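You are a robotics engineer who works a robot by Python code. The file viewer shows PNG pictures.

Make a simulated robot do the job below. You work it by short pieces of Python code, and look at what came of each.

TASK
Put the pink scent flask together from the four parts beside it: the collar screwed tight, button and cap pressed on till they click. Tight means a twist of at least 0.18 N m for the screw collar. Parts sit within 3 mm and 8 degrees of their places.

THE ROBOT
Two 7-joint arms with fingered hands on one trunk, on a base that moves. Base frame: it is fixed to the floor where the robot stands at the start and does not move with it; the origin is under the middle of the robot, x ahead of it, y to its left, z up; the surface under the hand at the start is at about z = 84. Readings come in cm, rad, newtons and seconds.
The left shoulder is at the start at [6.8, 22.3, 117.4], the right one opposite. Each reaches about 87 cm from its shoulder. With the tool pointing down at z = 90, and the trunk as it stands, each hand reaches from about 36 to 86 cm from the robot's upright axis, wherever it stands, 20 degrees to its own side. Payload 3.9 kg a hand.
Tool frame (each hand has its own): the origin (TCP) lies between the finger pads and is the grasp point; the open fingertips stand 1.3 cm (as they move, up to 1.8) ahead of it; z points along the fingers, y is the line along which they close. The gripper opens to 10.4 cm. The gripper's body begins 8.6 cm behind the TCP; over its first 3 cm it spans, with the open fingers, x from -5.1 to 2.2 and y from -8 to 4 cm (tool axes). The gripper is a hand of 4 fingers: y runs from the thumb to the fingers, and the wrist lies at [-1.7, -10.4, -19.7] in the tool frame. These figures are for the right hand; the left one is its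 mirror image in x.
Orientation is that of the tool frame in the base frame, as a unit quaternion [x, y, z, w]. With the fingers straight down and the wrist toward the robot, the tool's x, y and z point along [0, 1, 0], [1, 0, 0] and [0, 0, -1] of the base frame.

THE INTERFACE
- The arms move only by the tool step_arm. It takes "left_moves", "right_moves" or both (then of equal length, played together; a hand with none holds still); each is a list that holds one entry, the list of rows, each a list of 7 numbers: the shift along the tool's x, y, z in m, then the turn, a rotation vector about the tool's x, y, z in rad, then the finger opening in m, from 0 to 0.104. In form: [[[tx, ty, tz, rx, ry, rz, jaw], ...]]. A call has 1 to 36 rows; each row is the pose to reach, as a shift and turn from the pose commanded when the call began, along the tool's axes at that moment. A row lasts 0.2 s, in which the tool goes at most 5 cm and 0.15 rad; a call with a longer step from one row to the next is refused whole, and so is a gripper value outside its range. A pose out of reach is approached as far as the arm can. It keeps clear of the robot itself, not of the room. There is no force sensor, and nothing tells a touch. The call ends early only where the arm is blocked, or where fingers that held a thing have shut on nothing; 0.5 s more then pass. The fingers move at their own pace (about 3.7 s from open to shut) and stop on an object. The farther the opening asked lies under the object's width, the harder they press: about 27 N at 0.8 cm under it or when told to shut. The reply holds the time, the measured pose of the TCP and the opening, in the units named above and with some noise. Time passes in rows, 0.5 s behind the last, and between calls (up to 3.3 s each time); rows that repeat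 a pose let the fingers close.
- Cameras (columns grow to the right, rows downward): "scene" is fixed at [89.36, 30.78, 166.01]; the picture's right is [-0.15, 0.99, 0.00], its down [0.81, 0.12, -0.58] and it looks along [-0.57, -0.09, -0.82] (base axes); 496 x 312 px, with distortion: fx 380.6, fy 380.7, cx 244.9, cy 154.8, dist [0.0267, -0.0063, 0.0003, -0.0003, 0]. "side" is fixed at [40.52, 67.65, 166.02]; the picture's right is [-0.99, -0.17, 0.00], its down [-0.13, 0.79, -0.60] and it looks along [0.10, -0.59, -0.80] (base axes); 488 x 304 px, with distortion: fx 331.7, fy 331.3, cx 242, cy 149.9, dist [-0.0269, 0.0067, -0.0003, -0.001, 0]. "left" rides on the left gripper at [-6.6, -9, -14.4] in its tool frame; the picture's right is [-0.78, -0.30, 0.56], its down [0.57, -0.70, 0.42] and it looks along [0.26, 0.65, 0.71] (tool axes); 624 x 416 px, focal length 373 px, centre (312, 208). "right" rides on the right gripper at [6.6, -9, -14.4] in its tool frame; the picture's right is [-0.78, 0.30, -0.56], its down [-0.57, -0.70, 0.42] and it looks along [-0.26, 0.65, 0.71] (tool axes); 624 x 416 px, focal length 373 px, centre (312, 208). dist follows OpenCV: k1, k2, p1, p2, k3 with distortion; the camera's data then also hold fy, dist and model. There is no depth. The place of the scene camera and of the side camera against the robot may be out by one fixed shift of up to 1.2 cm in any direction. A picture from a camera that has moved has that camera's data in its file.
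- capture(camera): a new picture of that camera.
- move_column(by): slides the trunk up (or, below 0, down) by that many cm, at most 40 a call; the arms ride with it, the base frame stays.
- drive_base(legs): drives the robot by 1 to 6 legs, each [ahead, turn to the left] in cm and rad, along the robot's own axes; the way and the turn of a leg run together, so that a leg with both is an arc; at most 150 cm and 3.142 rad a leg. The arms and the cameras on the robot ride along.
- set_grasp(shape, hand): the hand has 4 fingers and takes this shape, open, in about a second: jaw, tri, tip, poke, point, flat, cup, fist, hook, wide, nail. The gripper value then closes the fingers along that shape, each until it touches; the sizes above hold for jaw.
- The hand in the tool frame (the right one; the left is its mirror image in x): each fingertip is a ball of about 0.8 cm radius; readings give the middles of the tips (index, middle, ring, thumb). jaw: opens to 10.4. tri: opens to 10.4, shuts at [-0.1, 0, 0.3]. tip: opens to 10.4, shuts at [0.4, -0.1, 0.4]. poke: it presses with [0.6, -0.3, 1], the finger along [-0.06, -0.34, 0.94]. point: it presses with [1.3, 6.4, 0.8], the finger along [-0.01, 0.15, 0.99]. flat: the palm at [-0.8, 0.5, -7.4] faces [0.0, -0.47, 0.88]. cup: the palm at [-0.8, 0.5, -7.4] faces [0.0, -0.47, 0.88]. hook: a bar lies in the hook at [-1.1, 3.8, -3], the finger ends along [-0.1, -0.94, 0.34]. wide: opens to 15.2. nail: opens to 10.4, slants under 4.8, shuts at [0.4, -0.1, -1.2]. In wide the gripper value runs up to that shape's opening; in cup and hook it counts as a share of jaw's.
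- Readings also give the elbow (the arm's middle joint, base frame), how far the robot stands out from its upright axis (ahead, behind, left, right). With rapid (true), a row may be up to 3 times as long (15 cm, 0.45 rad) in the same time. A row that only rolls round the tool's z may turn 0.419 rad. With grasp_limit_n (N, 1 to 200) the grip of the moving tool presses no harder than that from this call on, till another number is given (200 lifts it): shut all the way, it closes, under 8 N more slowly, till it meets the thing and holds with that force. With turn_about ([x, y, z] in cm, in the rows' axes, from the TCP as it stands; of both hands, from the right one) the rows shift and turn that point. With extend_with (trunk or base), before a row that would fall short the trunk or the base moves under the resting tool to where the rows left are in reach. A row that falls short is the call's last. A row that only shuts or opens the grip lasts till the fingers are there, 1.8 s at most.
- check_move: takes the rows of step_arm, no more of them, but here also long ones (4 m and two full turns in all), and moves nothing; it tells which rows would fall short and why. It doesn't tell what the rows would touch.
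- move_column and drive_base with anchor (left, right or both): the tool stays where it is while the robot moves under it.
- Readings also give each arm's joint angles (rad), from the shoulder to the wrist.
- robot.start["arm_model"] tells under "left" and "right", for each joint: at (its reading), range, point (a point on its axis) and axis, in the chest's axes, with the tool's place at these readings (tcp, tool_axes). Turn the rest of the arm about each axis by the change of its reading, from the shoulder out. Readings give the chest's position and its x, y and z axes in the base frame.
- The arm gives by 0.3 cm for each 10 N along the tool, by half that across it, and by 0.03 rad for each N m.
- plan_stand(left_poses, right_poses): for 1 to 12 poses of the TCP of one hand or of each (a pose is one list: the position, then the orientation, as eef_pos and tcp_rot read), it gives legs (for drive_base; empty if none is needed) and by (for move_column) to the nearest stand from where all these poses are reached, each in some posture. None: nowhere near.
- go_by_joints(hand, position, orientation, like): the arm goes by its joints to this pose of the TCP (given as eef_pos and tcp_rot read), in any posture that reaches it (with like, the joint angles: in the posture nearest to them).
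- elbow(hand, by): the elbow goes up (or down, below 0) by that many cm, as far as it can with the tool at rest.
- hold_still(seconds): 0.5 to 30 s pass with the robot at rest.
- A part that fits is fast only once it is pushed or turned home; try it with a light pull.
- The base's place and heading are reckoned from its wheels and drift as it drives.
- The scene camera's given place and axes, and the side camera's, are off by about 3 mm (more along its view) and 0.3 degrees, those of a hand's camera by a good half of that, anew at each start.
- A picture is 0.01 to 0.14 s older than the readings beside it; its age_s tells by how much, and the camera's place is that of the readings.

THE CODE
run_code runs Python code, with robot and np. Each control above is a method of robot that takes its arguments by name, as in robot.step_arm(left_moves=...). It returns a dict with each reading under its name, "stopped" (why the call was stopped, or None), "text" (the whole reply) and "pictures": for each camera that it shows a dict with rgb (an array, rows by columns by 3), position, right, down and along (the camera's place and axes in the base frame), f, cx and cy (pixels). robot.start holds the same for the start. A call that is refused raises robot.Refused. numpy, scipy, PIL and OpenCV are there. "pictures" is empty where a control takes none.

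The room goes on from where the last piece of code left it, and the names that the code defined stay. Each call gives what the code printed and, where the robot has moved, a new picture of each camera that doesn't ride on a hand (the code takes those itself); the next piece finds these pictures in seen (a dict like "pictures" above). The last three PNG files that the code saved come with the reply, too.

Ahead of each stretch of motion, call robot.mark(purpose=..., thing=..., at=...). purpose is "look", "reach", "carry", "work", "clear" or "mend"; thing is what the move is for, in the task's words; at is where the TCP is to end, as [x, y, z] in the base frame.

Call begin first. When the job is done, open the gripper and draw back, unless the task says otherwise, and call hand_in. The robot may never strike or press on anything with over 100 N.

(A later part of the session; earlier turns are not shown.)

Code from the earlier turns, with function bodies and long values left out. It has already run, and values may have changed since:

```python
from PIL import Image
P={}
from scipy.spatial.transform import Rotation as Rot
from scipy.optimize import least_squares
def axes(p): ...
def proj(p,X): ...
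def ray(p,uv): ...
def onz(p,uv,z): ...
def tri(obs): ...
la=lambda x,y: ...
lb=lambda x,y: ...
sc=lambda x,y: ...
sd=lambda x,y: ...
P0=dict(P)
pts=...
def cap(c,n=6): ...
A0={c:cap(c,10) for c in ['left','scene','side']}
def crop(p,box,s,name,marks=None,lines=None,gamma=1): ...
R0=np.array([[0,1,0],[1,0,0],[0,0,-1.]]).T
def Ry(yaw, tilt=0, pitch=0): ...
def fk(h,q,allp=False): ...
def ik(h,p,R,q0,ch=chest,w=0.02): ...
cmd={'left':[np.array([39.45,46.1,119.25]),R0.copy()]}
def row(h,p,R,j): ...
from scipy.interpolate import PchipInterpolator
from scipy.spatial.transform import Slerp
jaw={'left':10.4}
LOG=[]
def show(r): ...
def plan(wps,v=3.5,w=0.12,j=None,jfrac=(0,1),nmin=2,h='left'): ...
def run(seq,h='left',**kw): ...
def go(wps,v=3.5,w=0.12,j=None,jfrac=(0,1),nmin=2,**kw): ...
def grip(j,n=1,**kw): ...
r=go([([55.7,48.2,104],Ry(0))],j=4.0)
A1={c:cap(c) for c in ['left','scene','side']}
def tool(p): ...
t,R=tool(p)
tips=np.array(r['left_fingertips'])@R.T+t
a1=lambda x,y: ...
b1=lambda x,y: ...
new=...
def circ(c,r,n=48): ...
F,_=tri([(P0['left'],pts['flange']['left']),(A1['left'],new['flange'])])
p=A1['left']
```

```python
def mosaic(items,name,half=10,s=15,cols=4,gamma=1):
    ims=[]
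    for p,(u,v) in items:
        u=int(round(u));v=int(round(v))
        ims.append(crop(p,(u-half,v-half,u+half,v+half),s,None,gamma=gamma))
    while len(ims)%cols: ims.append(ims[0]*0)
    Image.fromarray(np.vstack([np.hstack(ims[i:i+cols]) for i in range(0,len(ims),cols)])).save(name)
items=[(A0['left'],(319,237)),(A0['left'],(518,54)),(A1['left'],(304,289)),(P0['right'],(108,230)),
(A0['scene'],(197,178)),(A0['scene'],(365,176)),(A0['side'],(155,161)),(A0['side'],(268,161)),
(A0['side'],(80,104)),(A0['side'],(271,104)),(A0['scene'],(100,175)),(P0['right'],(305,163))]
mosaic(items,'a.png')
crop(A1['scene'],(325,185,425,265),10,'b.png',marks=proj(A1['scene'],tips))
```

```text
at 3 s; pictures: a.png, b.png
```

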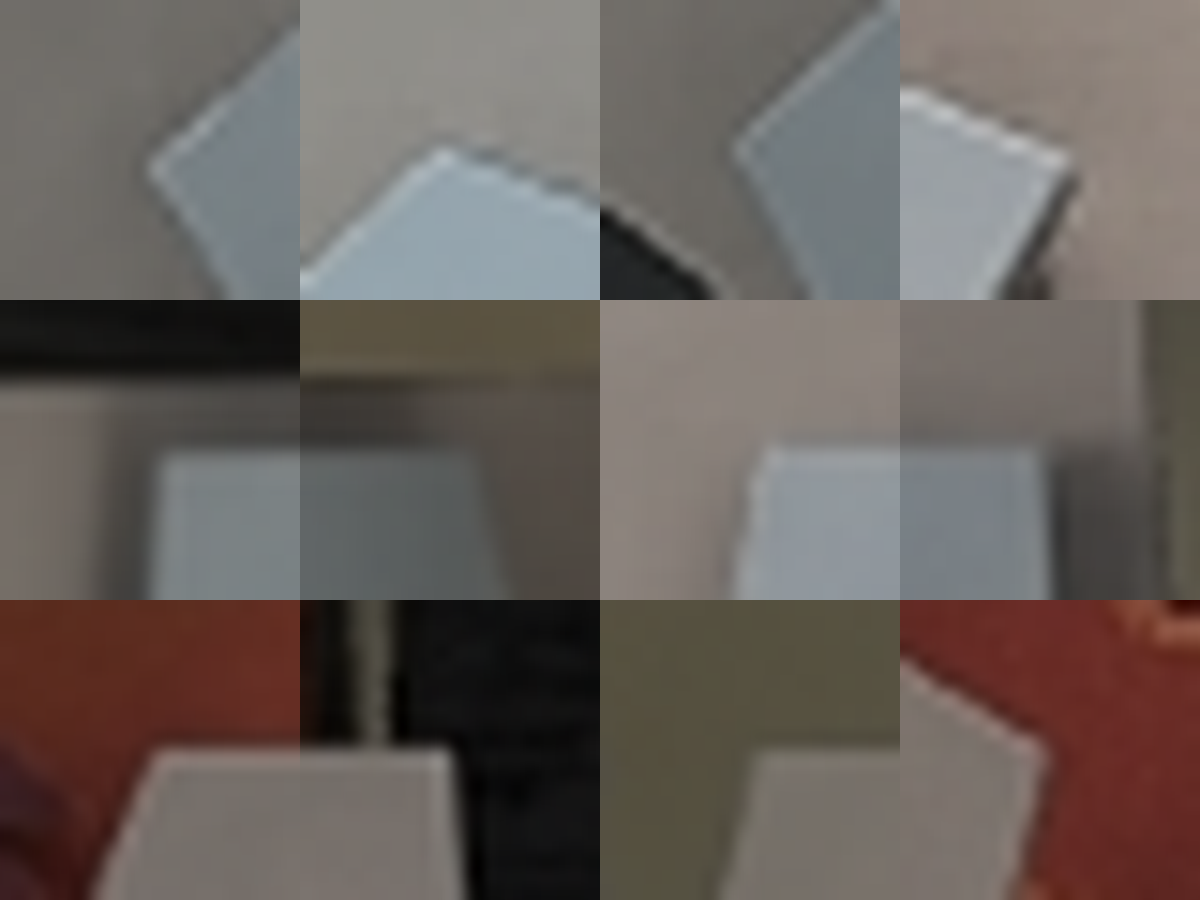

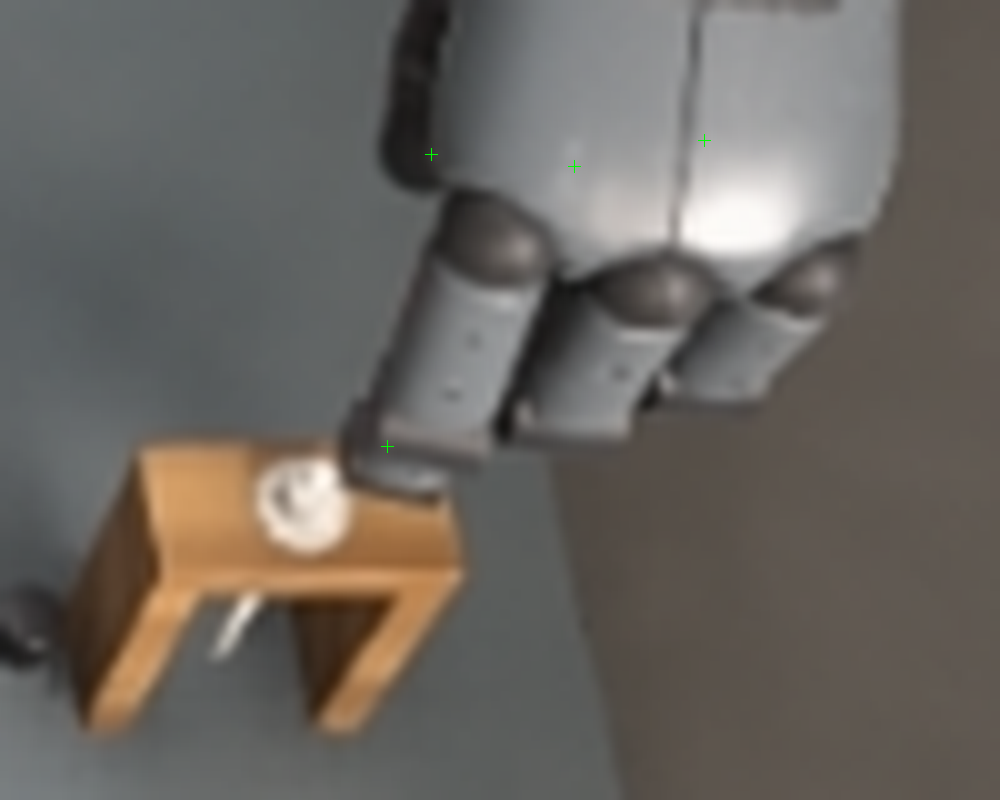

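```python
def mo(items,i,x,y,half=10,s=15,cols=4):
    u,v=items[i][1]; W=2*half*s
    return np.array([round(u)-half+(x-(i%cols)*W)/s,round(v)-half+(y-(i//cols)*W)/s])
m=lambda i,x,y:mo(items,i,x,y)
pts['bFL']=dict(left=m(0,146,168),L1=m(2,732,150))
pts['bFR']=dict(left=m(1,441,143),right=m(3,1073,157),side=m(6,762,446))
pts['bNR']=dict(scene=m(4,160,453),side=m(7,1040,447))
pts['tFR']=dict(side=m(8,155,747),right=m(11,1048,749))
pts['tNR']=dict(side=m(9,452,750),scene=m(10,757,747))
kind=dict(left='L',L1='L',right='R',scene='scene',side='side')
def mod(p,dp,dr):
    q={k:v for k,v in p.items()}; M=axes(p)
    q['position']=p['position']+dp@M
    M2=Rot.from_rotvec(dr).as_matrix()@M
    q['right'],q['down'],q['along']=M2; return q
samez=[['bFL','bFR','bNR','foot','foot2','legout'],['s1','s2','s3','s4'],['tFR','tNR']]
def BA(verbose=True):
    names=[k for k in pts if len(pts[k])>1]; views=[v for v in kind if kind[v] in 'LR']
    X0=np.array([tri([(P[c],uv) for c,uv in pts[k].items()])[0] for k in names])
    ks=['L','R','scene','side']; n0=27+6*len(views)
    sig=np.r_[[.12]*3,[.0025]*3,[.12]*3,[.0025]*3,[.2,.2,.4],[.004]*3,[.2,.2,.4],[.004]*3,[.6]*3,np.tile([.035]*3+[.0012]*3,len(views))]
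    def cams(x):
        C={}
        for v,k in kind.items():
            i=ks.index(k)*6; d=x[i:i+6].copy()
            if v in views: j=27+6*views.index(v); d+=x[j:j+6]
            C[v]=mod(P[v],d[:3],d[3:])
            if k in('scene','side'): C[v]['position']=C[v]['position']+x[24:27]
        return C
    idx={v:[i for i,k in enumerate(names) if v in pts[k]] for v in kind}
    uvs={v:np.array([pts[names[i]][v] for i in idx[v]]) for v in kind}
    def f(x):
        C=cams(x);X=x[n0:].reshape(-1,3);res=[x[:n0]/sig]
        for v in kind:
            if idx[v]: res.append(((proj(C[v],X[idx[v]])-uvs[v])/.35).ravel())
        for g in samez:
            z=np.array([X[names.index(k),2] for k in g if k in names]);res.append((z-z.mean())/.03)
        return np.concatenate(res)
    s=least_squares(f,np.r_[np.zeros(n0),X0.ravel()],x_scale=np.r_[sig,np.ones(X0.size)*.2],loss='soft_l1',f_scale=2)
    sdv=np.sqrt(np.diag(np.linalg.inv(s.jac.T@s.jac)))
    X=dict(zip(names,s.x[n0:].reshape(-1,3)));C=cams(s.x)
    if verbose:
        print('cost',s.cost,'L',s.x[:3],np.degrees(s.x[3:6]),'sd',sdv[:3],'shift',s.x[24:27])
        for k,e in zip(names,sdv[n0:].reshape(-1,3)): print(k,X[k],e,round(max(np.abs(proj(C[v],X[k])[0]-uv).max() for v,uv in pts[k].items()),2))
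    return X,C,s.x
X,C,xx=BA()
```

```text
cost 14.616393748855263 L [ 0.006 -0.025  0.026] [0.058 0.035 0.003] sd [0.107 0.109 0.115] shift [-0.233  0.04   0.222]
collar [61.496 40.324 87.83 ] [0.142 0.122 0.233] 0.22
cap [50.196 25.892 90.845] [0.126 0.125 0.229] 0.46
neck [48.631 34.042 95.171] [0.123 0.117 0.211] 0.17
button [55.416 43.769 87.364] [0.13  0.126 0.247] 0.52
flange [55.407 47.841 95.032] [0.128 0.13  0.204] 0.19
s1 [57.268 45.127 94.764] [0.13  0.123 0.198] 0.31
s2 [54.548 44.681 94.765] [0.123 0.121 0.199] 0.49
s3 [53.555 50.529 94.754] [0.124 0.138 0.198] 0.6
s4 [56.283 50.984 94.75 ] [0.134 0.139 0.199] 0.35
tube [55.456 47.808 86.895] [0.132 0.137 0.256] 0.44
foot [53.602 50.486 85.985] [0.128 0.144 0.224] 0.29
legout [54.603 44.676 85.986] [0.127 0.129 0.225] 0.15
foot2 [53.747 49.636 85.984] [0.129 0.143 0.225] 0.28
bFL [67.175 58.296 85.984] [0.176 0.18  0.226] 0.05
bFR [74.189 17.191 85.982] [0.165 0.137 0.224] 0.14
bNR [41.759 11.71  85.985] [0.163 0.179 0.225] 0.07
tFR [108.157  -2.282  84.328] [0.372 0.244 0.33 ] 0.06
tNR [ 43.396 -13.243  84.327] [0.189 0.309 0.329] 0.04
at 3 s; pictures: none, as the robot has not moved
```

```python
r=go([([55.55,48.21,98.0],Ry(0))],j=2.2,v=2,jfrac=(0,.5))
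A2={c:cap(c) for c in ['left','scene','side']}; A2['r']=r
p=A2['left']; t,R=tool(p); print(t)
tips=np.array(r['left_fingertips'])@R.T+t
def cal(p): return mod(p,xx[:3],xx[3:6])
def ball(p,c,r=.8):
    d=c-p['position'];d/=np.linalg.norm(d);a=np.cross(d,[0,0,1]);a/=np.linalg.norm(a);b=np.cross(d,a);th=np.linspace(0,6.284,40)
    return proj(p,c+r*(np.outer(np.cos(th),a)+np.outer(np.sin(th),b)))
pc=cal(p)
PUMP=[(0,.9),(0,.53),(.88,.53),(.88,.19),(1.65,.19)]
crop(p,(290,220,430,370),7,'a.png')
crop(p,(290,220,390,350),8,'b.png',lines=[ball(pc,tips[0]),ball(pc,tips[3])]+[proj(pc,circ(X['flange']+[0,0,h],r_)) for h,r_ in PUMP])
```

```text
{'stopped': None, 'time_s': 4.5, 'left_eef_pos': [55.33, 48.32, 98.0], 'left_tcp_rot': [0.707, 0.707, 0.0, -0.001], 'left_finger_gap': 2.12, 'left_fingertips': [[-0.83, 1.86, 0.38], [1.12, -0.39, -4.54], [2.98, -0.7, -5.36], [0.02, -1.92, 0.26]], 'left_joint angles': [0.0, 1.422, 0.066, 1.869, 1.253, -1.059, 0.328], 'left_elbow': [9.72, 50.75, 113.28], 'chest position': [0.08, -0.1, 117.35], 'robot x, y, heading': [-0.14, -0.16, 0.002]}
 err pos [-0.22  0.11  0.  ] err rot deg [0.081 0.081 0.   ]
[55.446 48.404 98.06 ]
at 4 s; pictures: scene, side, a.png, b.png
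```

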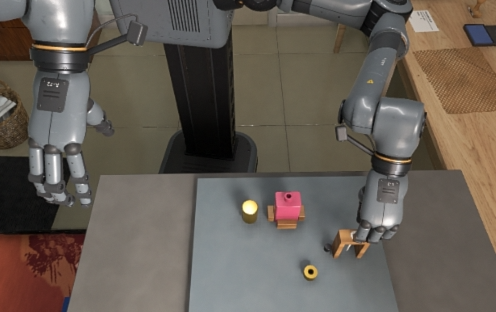

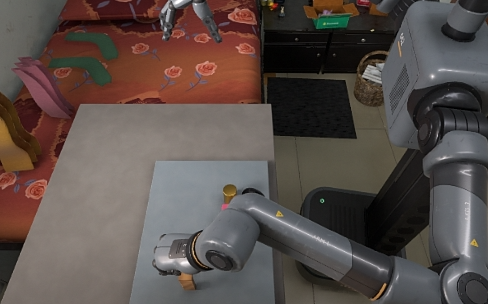

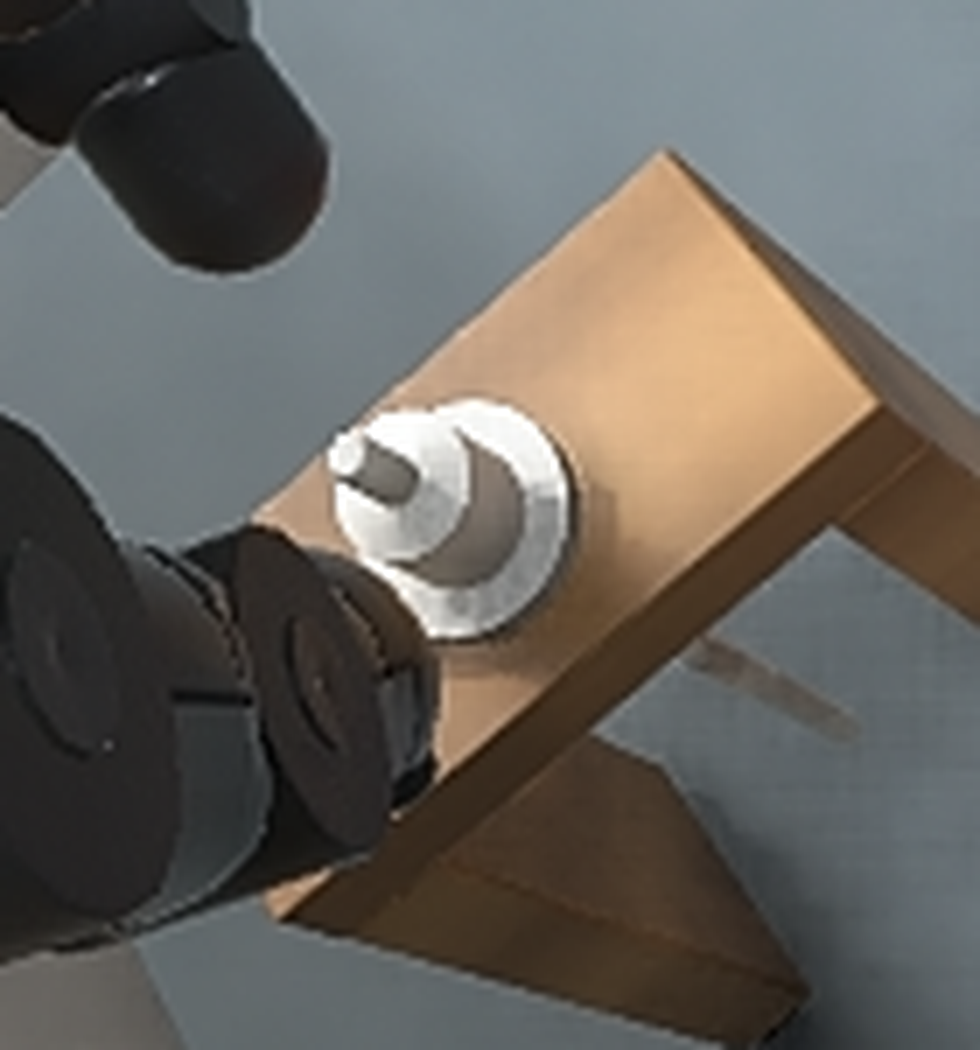

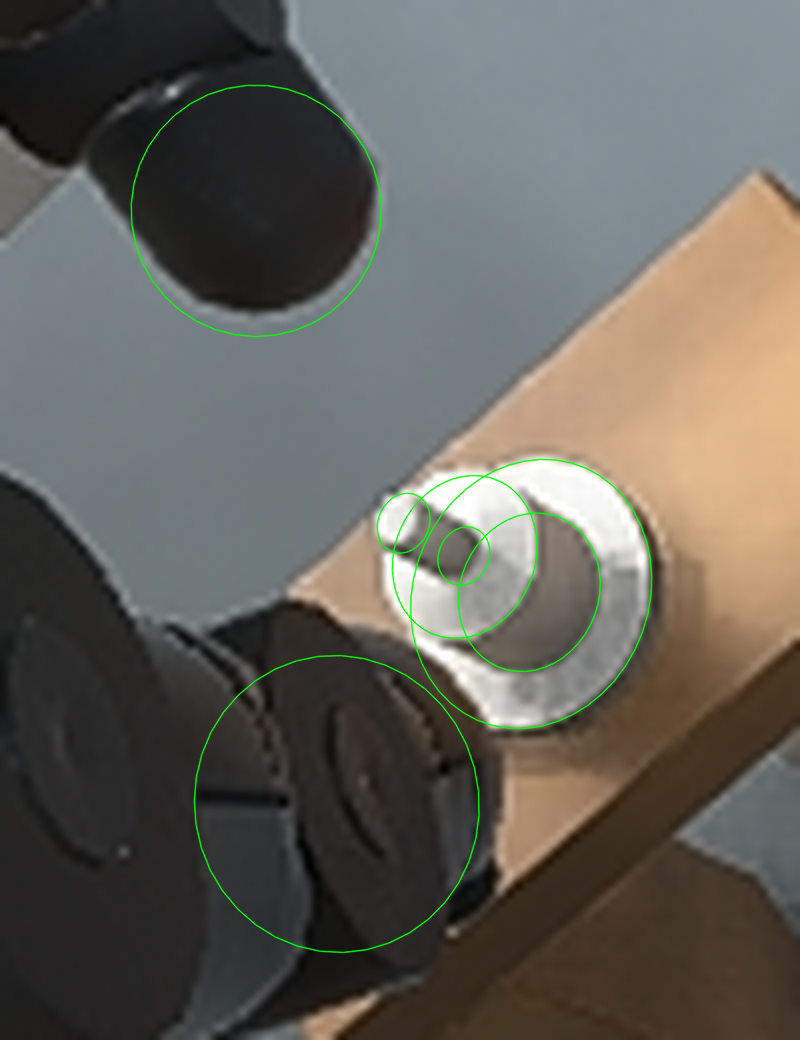

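```python
a2=lambda x,y:np.array([290+x/7,220+y/7])
P['L2']=A2['left'];kind['L2']='L'
for k,uv in dict(s1=a2(665,149),s2=a2(880,405),s3=a2(274,920),foot2=a2(812,992),tube=a2(850,728)).items(): pts[k]['L2']=uv
seq=plan([([55.6,48.14,96.02],Ry(0))],v=1)
seq+=[(seq[-1][0],seq[-1][1],0.0)]*2
r=run(seq,grasp_limit_n=10)
A3={c:cap(c) for c in ['left']}; A3['r']=r
p=A3['left']; t,R=tool(p); print(t); pc=cal(p)
tips=np.array(r['left_fingertips'])@R.T+t
crop(p,(270,210,420,370),6,'a.png')
crop(p,(280,230,380,350),8,'b.png',lines=[ball(pc,tips[0]),ball(pc,tips[3])]+[proj(pc,circ(X['flange']+[0,0,h],r_)) for h,r_ in PUMP])
```

```text
{'stopped': None, 'time_s': 7.1, 'left_eef_pos': [55.46, 48.13, 96.08], 'left_tcp_rot': [0.707, 0.707, -0.001, 0.0], 'left_finger_gap': 0.55, 'left_fingertips': [[-0.79, 1.07, 0.48], [1.11, -0.33, -5.19], [3.01, -0.74, -5.99], [0.19, -0.84, 0.24]], 'left_joint angles': [-0.003, 1.398, 0.028, 1.869, 1.211, -1.03, 0.337], 'left_elbow': [9.64, 50.76, 112.44], 'chest position': [0.06, -0.1, 117.35], 'robot x, y, heading': [-0.14, -0.16, 0.002]}
 err pos [-0.14 -0.01  0.06] err rot deg [-0.081  0.081  0.   ]
[55.512 48.146 96.065]
at 7 s; pictures: scene, side, a.png, b.png
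```

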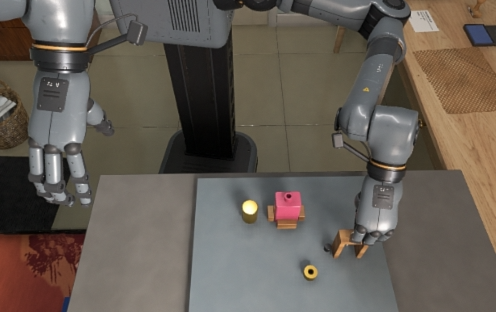

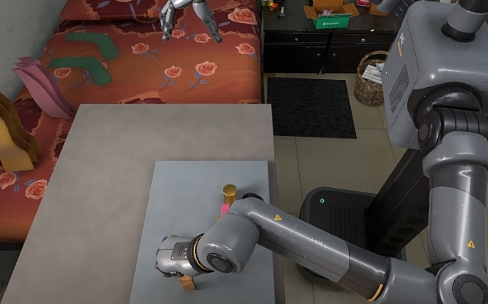

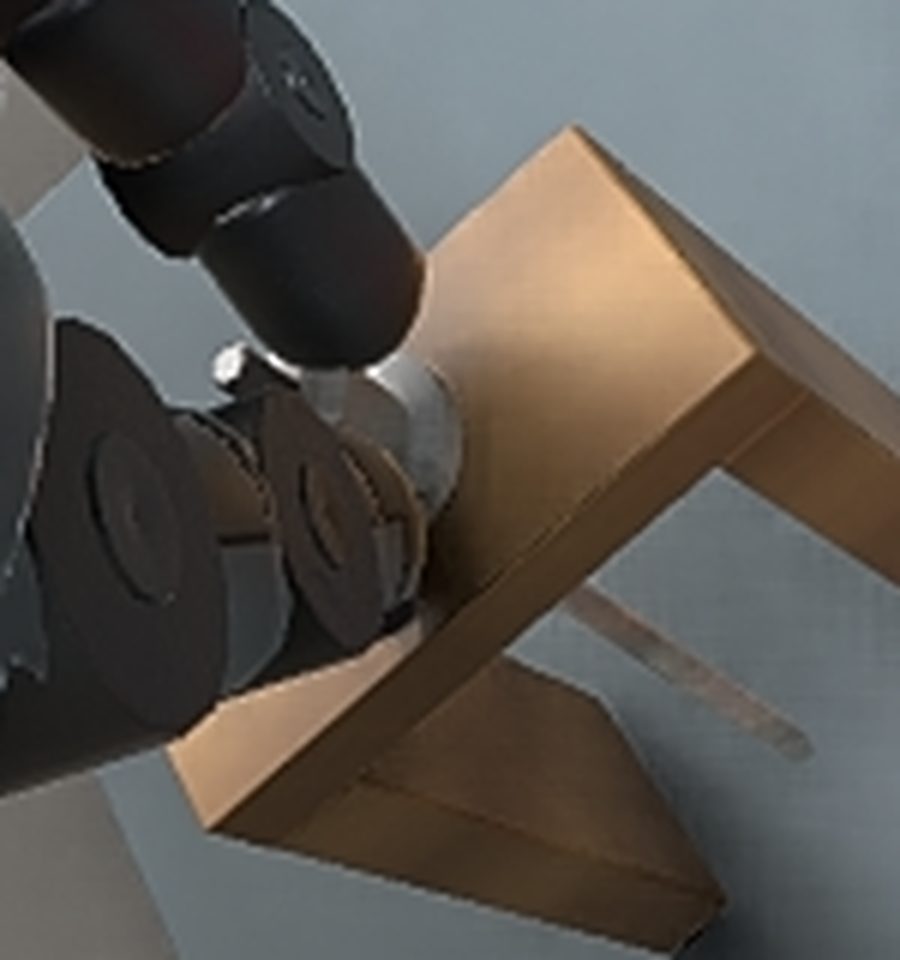

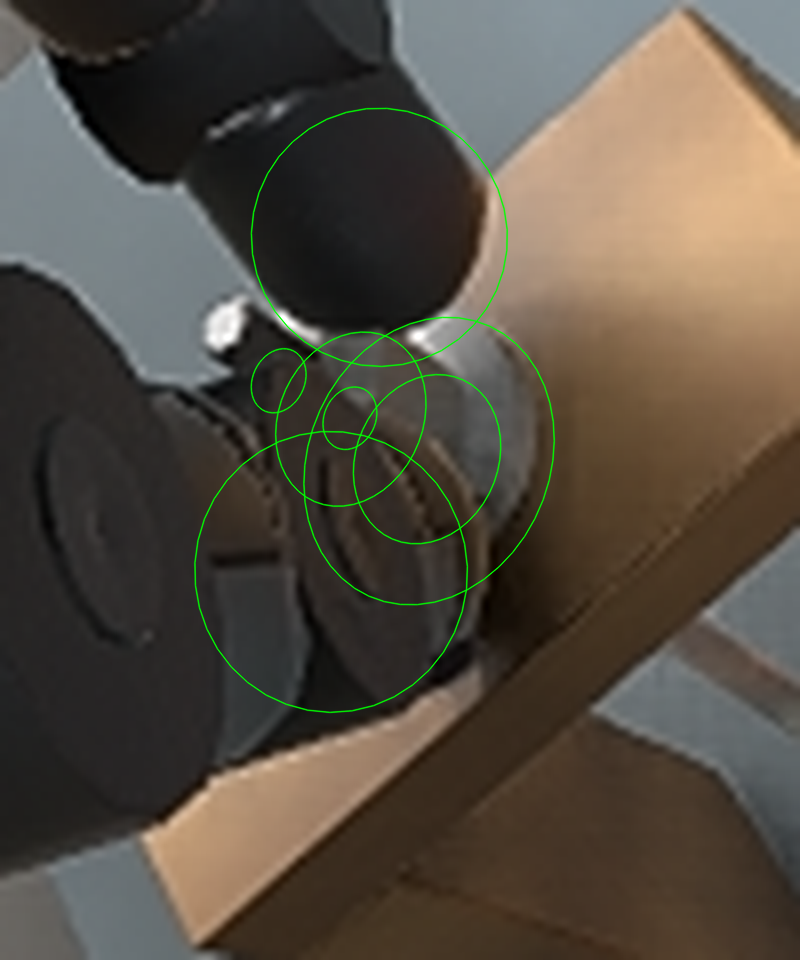

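```python
a3=lambda x,y:np.array([270+x/6,210+y/6])
A3.update({c:cap(c) for c in ['scene','side']})
for k,uv in dict(s1=a3(572,124),s2=a3(757,350),s3=a3(208,831),foot2=a3(727,902),tube=a3(803,748)).items(): print(k,uv-proj(pc,X[k])[0])
print('tube',onz(pc,a3(803,748),86.95),'stem',onz(pc,a3(230,366),96.75))
i1=crop(A1['scene'],(325,220,380,265),12,None);i2=crop(A3['scene'],(325,220,380,265),12,None)
i3=crop(A1['side'],(160,245,215,290),12,None);i4=crop(A3['side'],(160,245,215,290),12,None)
Image.fromarray(np.vstack([np.hstack([i1,i2]),np.hstack([i3,i4])])).save('a.png')
crop(p,(295,250,365,320),14,'b.png',gamma=.6)
```

```text
s1 [-0.355 -0.088]
s2 [-0.341 -0.717]
s3 [-0.479 -0.791]
foot2 [-0.528 -0.26 ]
tube [ 5.84  14.358]
tube [54.464 47.869 86.95 ] stem [55.86  48.005 96.75 ]
at 7 s; pictures: a.png, b.png
```

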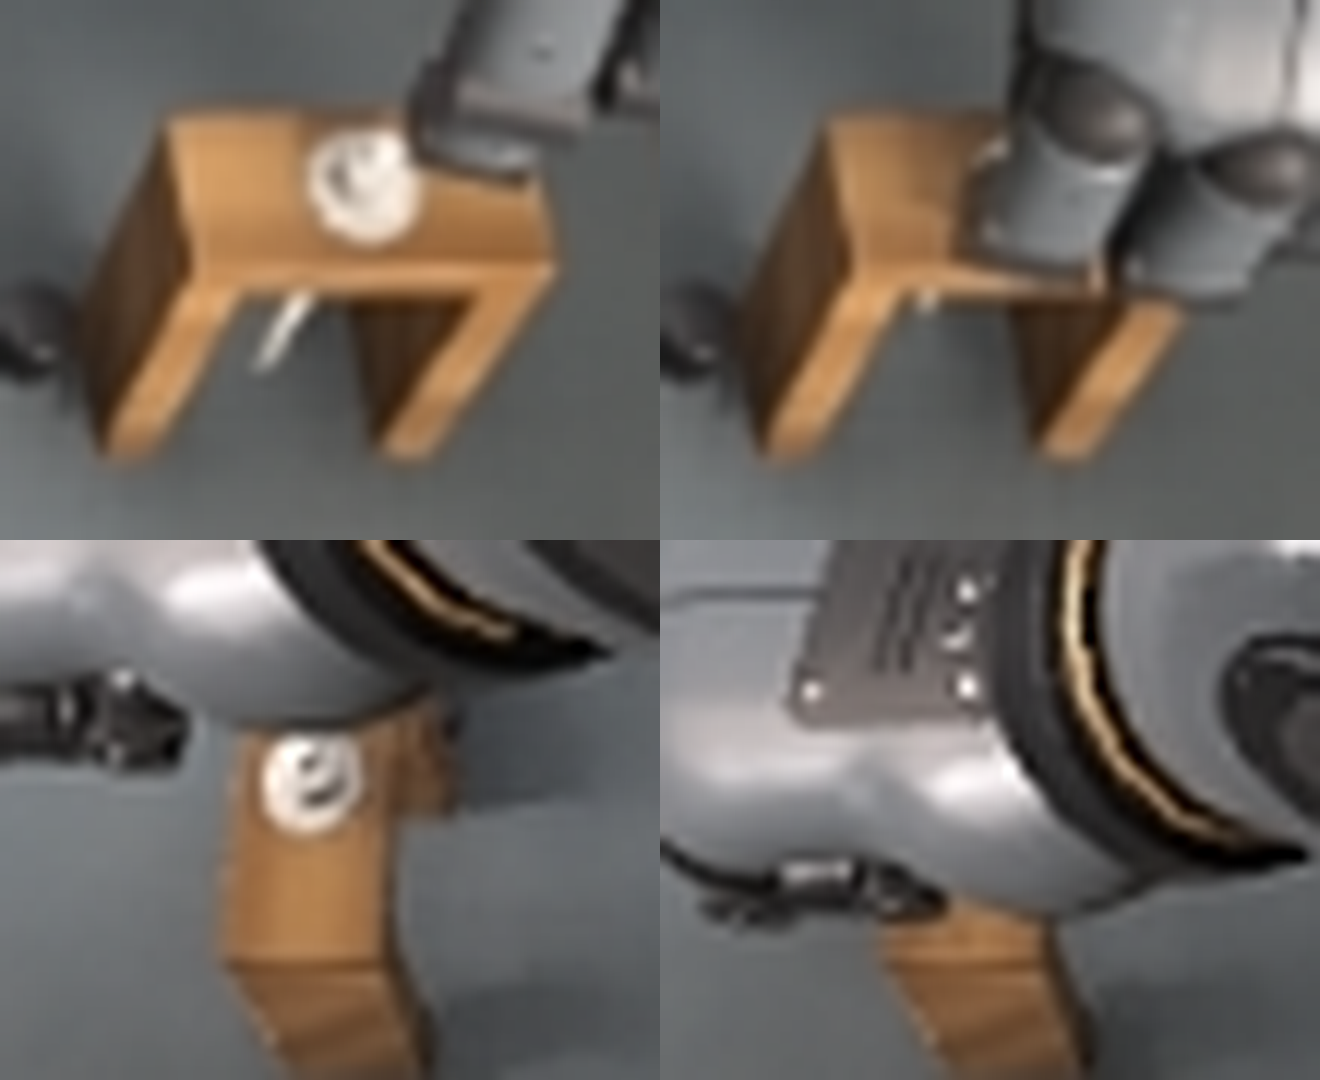

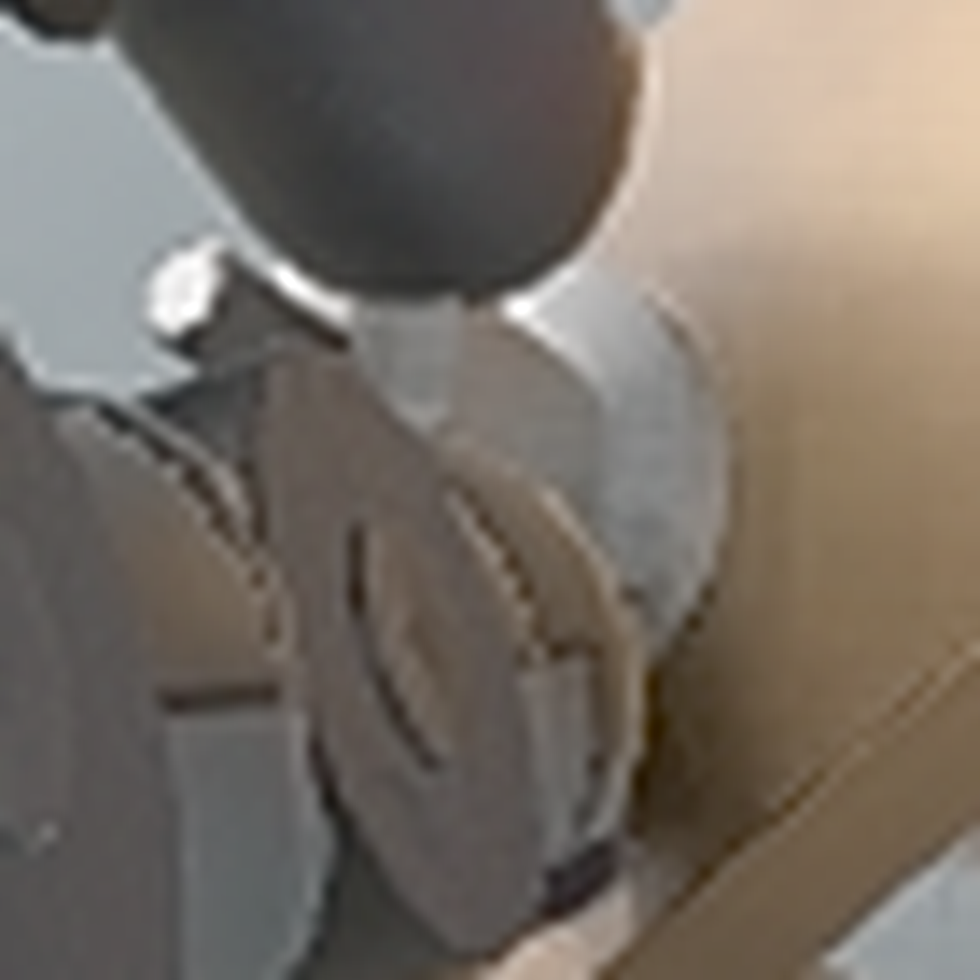

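```python
P['L3']=A3['left'];kind['L3']='L'
for k,uv in dict(s1=a3(572,124),s2=a3(757,350),s3=a3(208,831),foot2=a3(727,902)).items(): pts[k]['L3']=uv
def rv(v): return Rot.from_rotvec(np.radians(v)).as_matrix()
g=R0.T@(np.array([55.70,47.93,95.8])-cmd['left'][0]); print(g)
R1=rv([0,-7,0])@R0
robot.mark(purpose='carry',thing='pump',at=[48.5,34.3,96.6])
r=go([(np.array([55.45,47.86,96.8])-R1@g,R1),(np.array([55.43,47.85,98.8])-R1@g,R1)],v=.8,w=.06)
A4={c:cap(c) for c in ['left','scene','side']}; A4['r']=r
p=A4['left']; t,R=tool(p); print(t); pc=cal(p)
crop(p,(270,210,450,400),6,'a.png',gamma=.8)
crop(A4['scene'],(325,210,390,265),12,'b.png')
```

```text
[-0.21  0.1   0.22]
{'stopped': None, 'time_s': 8.8, 'left_eef_pos': [55.18, 48.03, 98.92], 'left_tcp_rot': [0.706, 0.706, 0.042, 0.043], 'left_finger_gap': 0.24, 'left_fingertips': [[-0.61, 0.69, 0.3], [1.08, -0.4, -5.09], [2.94, -0.59, -5.87], [0.07, -0.47, 0.22]], 'left_joint angles': [-0.155, 1.389, 0.201, 1.948, 1.178, -0.951, 0.358], 'left_elbow': [7.45, 50.84, 112.64], 'chest position': [0.08, -0.09, 117.34], 'robot x, y, heading': [-0.14, -0.16, 0.002]}
 err pos [-0.124 -0.03  -0.086] err rot deg [-0.081  0.11  -0.005]
[55.28  48.08  99.037]
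at 9 s; pictures: scene, side, a.png, b.png
```

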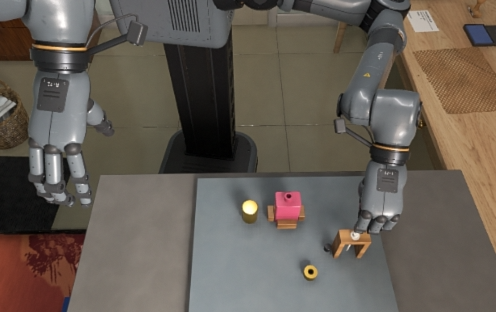

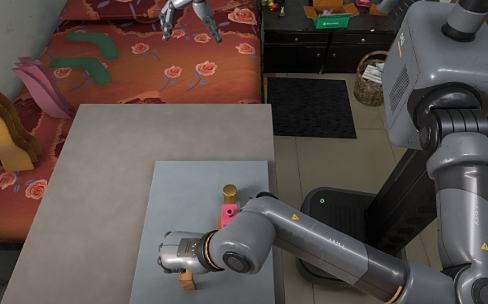

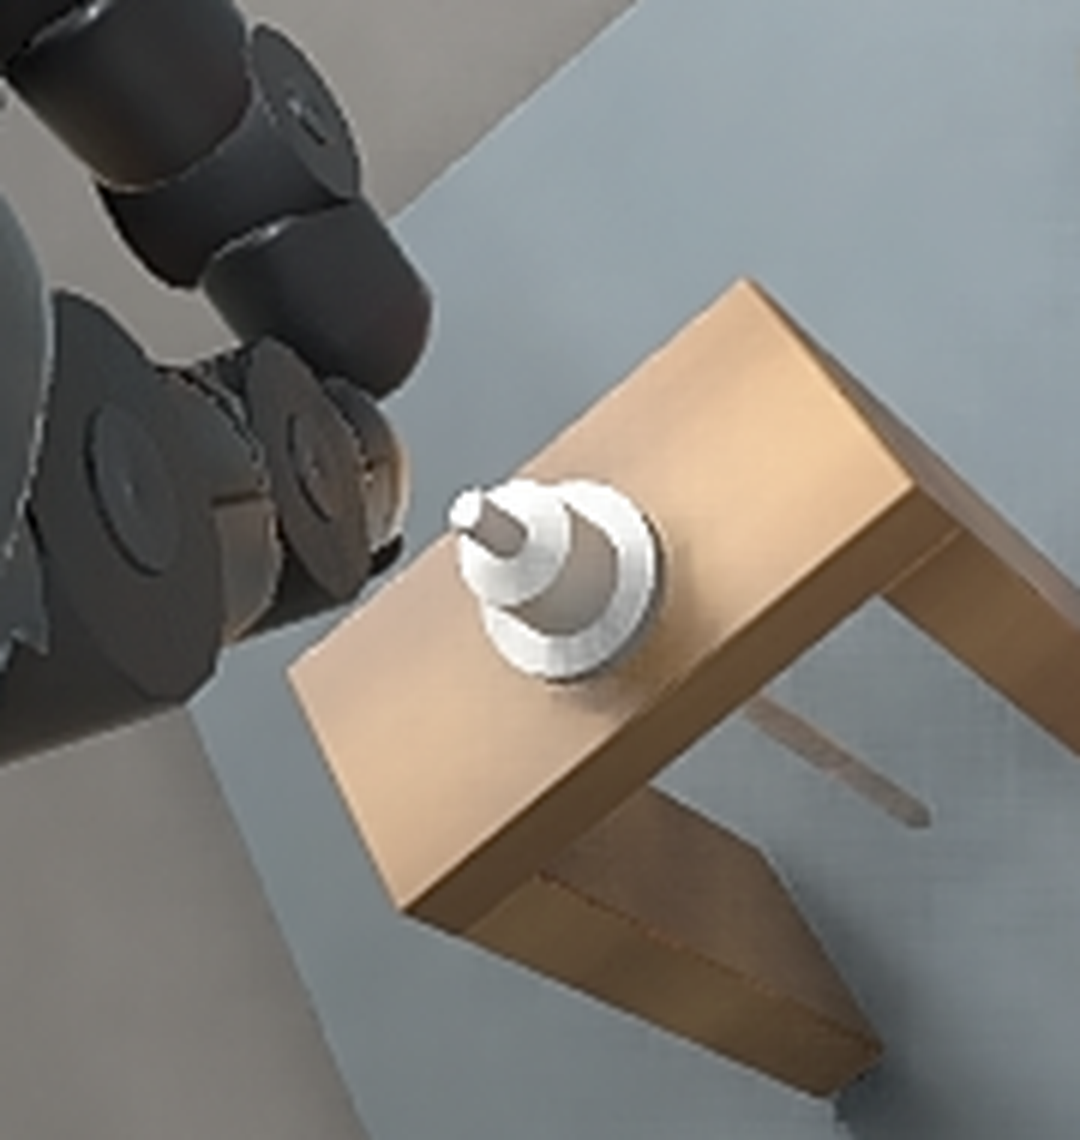

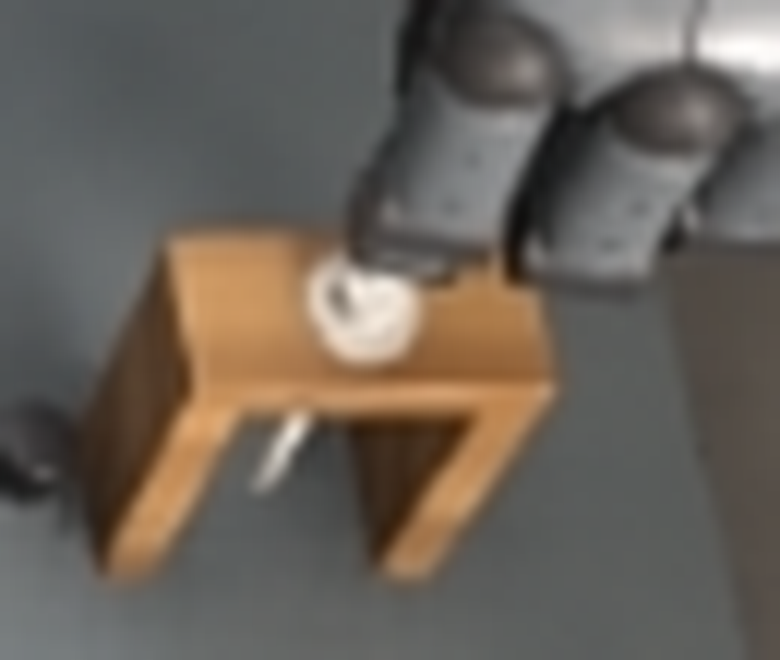

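```python
a4=lambda x,y:np.array([270+x/6,210+y/6])
P['L4']=A4['left'];kind['L4']='L'
for k,uv in dict(s1=a4(745,276),s2=a4(917,485),s3=a4(401,910),s4=a4(286,669),foot2=a4(887,1050),foot=a4(826,1101)).items(): pts[k]['L4']=uv
from scipy.ndimage import map_coordinates
def edgefit(p,c,r,angs,span=4,sign=1,ch=None):
    a=p['rgb'].astype(float); gI=a.mean(2) if ch is None else a@np.array(ch)
    E=[]
    for th in np.radians(angs):
        rr=np.arange(r-span,r+span,.1);u=c[0]+rr*np.cos(th);v=c[1]+rr*np.sin(th)
        s=map_coordinates(gI,[v-.5,u-.5],order=3);i=np.argmax(sign*np.gradient(s));E.append([u[i],v[i]])
    return np.array(E)
TIPOBS=[]
for A in (A2,A3,A4):
    p=A['left'];t,R=tool(p);tp=np.array(A['r']['left_fingertips'])[0]@R.T+t;c=proj(p,tp)[0];dist=np.linalg.norm(tp-p['position'])
    E=edgefit(p,c+[-.5,-2],14.5,np.arange(-5,140,5) if A is not A4 else np.arange(-5,70,4))
    s=least_squares(lambda x:np.linalg.norm(E-x[:2],axis=1)-x[2],np.r_[c,14],loss='soft_l1',f_scale=.2)
    print(s.x[:2]-c,s.x[2]*dist/373.2,np.std(s.fun))
X,C,xx=BA()
items=[]
for v in ['L2','L3','L4']:
    for k in ['collar','button','legout','bFL']: items.append((P[v],proj(C[v],X[k])[0]))
mosaic(items,'a.png',half=20,s=8)
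pc=C['L3'];st=onz(pc,a3(230,366),X['flange'][2]+1.75);tt=onz(pc,a3(803,748),X['tube'][2]+.15);ax=(st-tt)/np.linalg.norm(st-tt)
def circ3(c,ax,r,n=48):
    a=np.cross(ax,[0,1,0]);a/=np.linalg.norm(a);b=np.cross(ax,a);th=np.linspace(0,2*np.pi,n);return c+r*(np.outer(np.cos(th),a)+np.outer(np.sin(th),b))
crop(P['L3'],(295,250,365,320),14,'b.png',gamma=.6,lines=[proj(pc,circ3(st+ax*(h-1.68),ax,r_)) for h,r_ in PUMP])
print('stem now',onz(C['L4'],a4(467,510),X['flange'][2]+1.68))
```

```text
[ 0.104 -1.941] 0.771913992639474 0.10127410359732918
[-1.892 -2.348] 0.7776214190928915 0.3214735718193602
[ 5.377 -1.357] 0.5587392903499067 0.6450035932410846
cost 23.653773427518747 L [ 0.008 -0.018  0.044] [0.028 0.031 0.018] sd [0.105 0.107 0.113] shift [-0.225  0.016  0.224]
collar [61.497 40.302 87.855] [0.129 0.115 0.19 ] 0.23
cap [50.201 25.883 90.875] [0.121 0.12  0.195] 0.45
neck [48.638 34.029 95.194] [0.118 0.114 0.179] 0.18
button [55.421 43.745 87.392] [0.121 0.118 0.202] 0.52
flange [55.412 47.815 95.05 ] [0.119 0.12  0.168] 0.19
s1 [57.263 45.107 94.788] [0.119 0.113 0.151] 0.33
s2 [54.547 44.649 94.785] [0.113 0.112 0.152] 0.55
s3 [53.576 50.496 94.782] [0.114 0.125 0.151] 0.65
s4 [56.31  50.963 94.783] [0.121 0.126 0.151] 0.36
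tube [55.459 47.786 86.923] [0.122 0.124 0.207] 0.39
foot [53.597 50.465 86.012] [0.119 0.131 0.186] 0.34
legout [54.611 44.651 86.014] [0.119 0.12  0.187] 0.16
foot2 [53.758 49.59  86.011] [0.118 0.129 0.187] 0.37
bFL [67.171 58.251 86.011] [0.16  0.159 0.188] 0.07
bFR [74.187 17.173 86.01 ] [0.154 0.127 0.187] 0.14
bNR [41.761 11.704 86.012] [0.159 0.171 0.187] 0.07
tFR [108.131  -2.291  84.367] [0.346 0.229 0.3  ] 0.06
tNR [ 43.395 -13.232  84.366] [0.185 0.289 0.3  ] 0.04
stem now [55.393 47.801 96.73 ]
at 9 s; pictures: a.png, b.png
```

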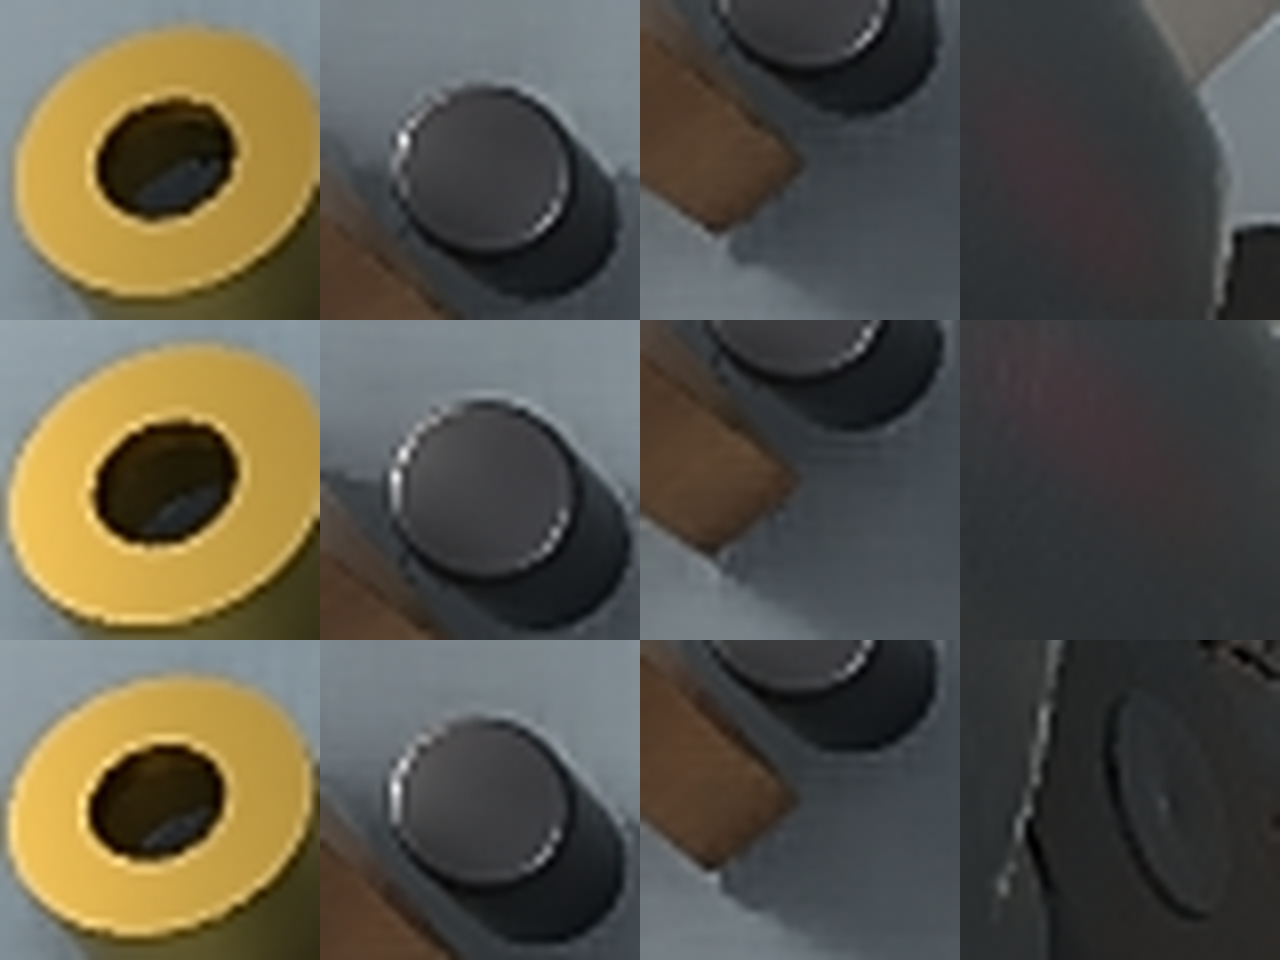

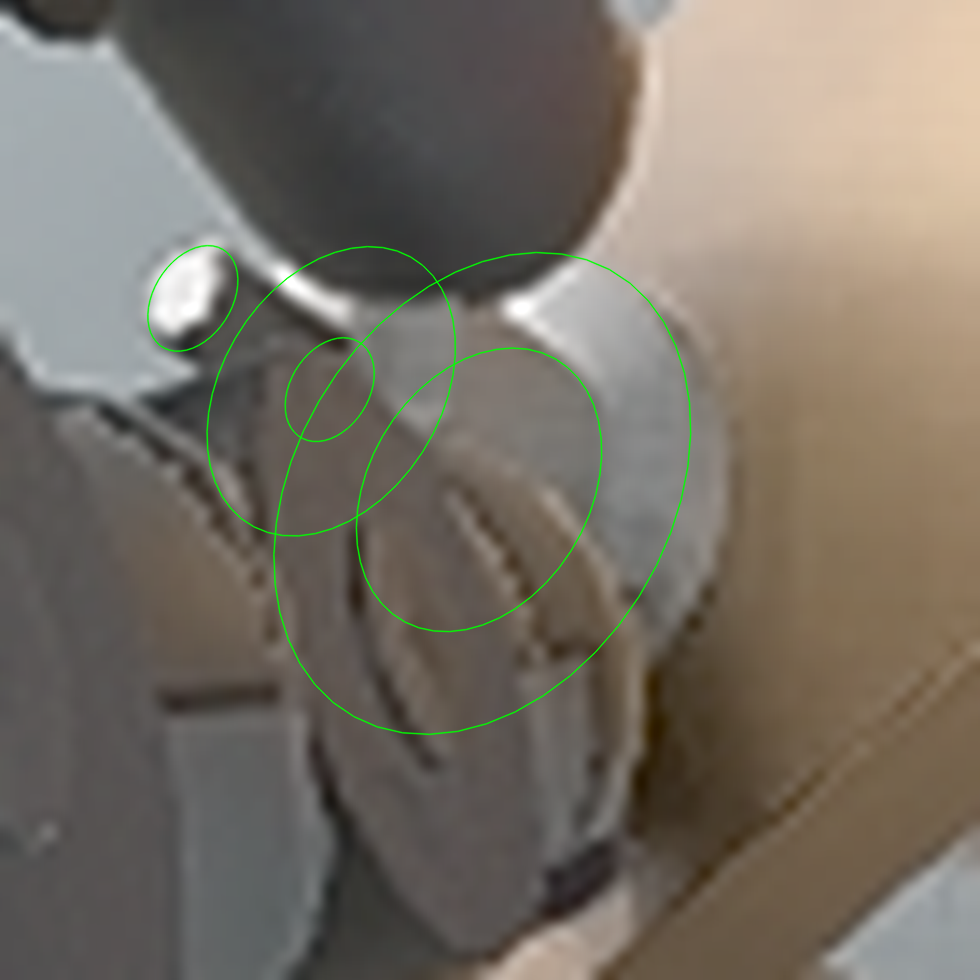

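```python
m=lambda i,x,y:mo(items,i,x,y,half=20,s=8)
for v,o,q in [('L2',0,[(165,160),(484,168),(805,162)]),('L3',4,[(166,483),(483,487),(800,483)]),('L4',8,[(157,801),(482,799),(799,799)])]:
    for i,k in enumerate(['collar','button','legout']): pts[k][v]=m(o+i,*q[i])
g=np.array([-0.28,0.15,0.36])
tgt=np.array([55.40,47.81,95.57])-R1@g+np.array([0.07,-0.04,-0.04])
print(tgt)
robot.mark(purpose='mend',thing='pump',at=[float(v) for v in tgt])
seq=[(cmd['left'][0],R1,2.0)]
jaw['left']=2.0
seq+=plan([(tgt,R1)],v=1.2)
seq+=[(tgt,R1,0.0)]*2
r=run(seq,grasp_limit_n=8)
def snap(r,cams=('left','scene','side')):
    A={c:cap(c) for c in cams};A['r']=r;print('cam tcp',tool(A['left'])[0],'cmd',cmd['left'][0]);return A
A5=snap(r);p=A5['left'];pc=cal(p)
crop(p,(270,210,440,380),6,'a.png',gamma=.7,marks=proj(pc,[X['tube'],[55.39,47.80,96.73],X['s1'],X['s2'],X['s3']]))
```

```text
[55.277 48.05  95.869]
{'stopped': None, 'time_s': 12.2, 'left_eef_pos': [55.12, 47.97, 95.8], 'left_tcp_rot': [0.707, 0.705, 0.042, 0.043], 'left_finger_gap': 0.7, 'left_fingertips': [[-0.83, 0.94, 0.26], [1.06, -0.32, -5.25], [3.09, -0.63, -6.11], [0.13, -0.92, 0.18]], 'left_joint angles': [-0.169, 1.349, 0.145, 1.944, 1.114, -0.899, 0.365], 'left_elbow': [7.08, 50.91, 111.3], 'chest position': [0.09, -0.1, 117.34], 'robot x, y, heading': [-0.14, -0.16, 0.002]}
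 err pos [-0.157 -0.08  -0.069] err rot deg [-0.071  0.11  -0.167]
cam tcp [55.113 48.057 95.724] cmd [55.277 48.05  95.869]
at 12 s; pictures: scene, side, a.png
```

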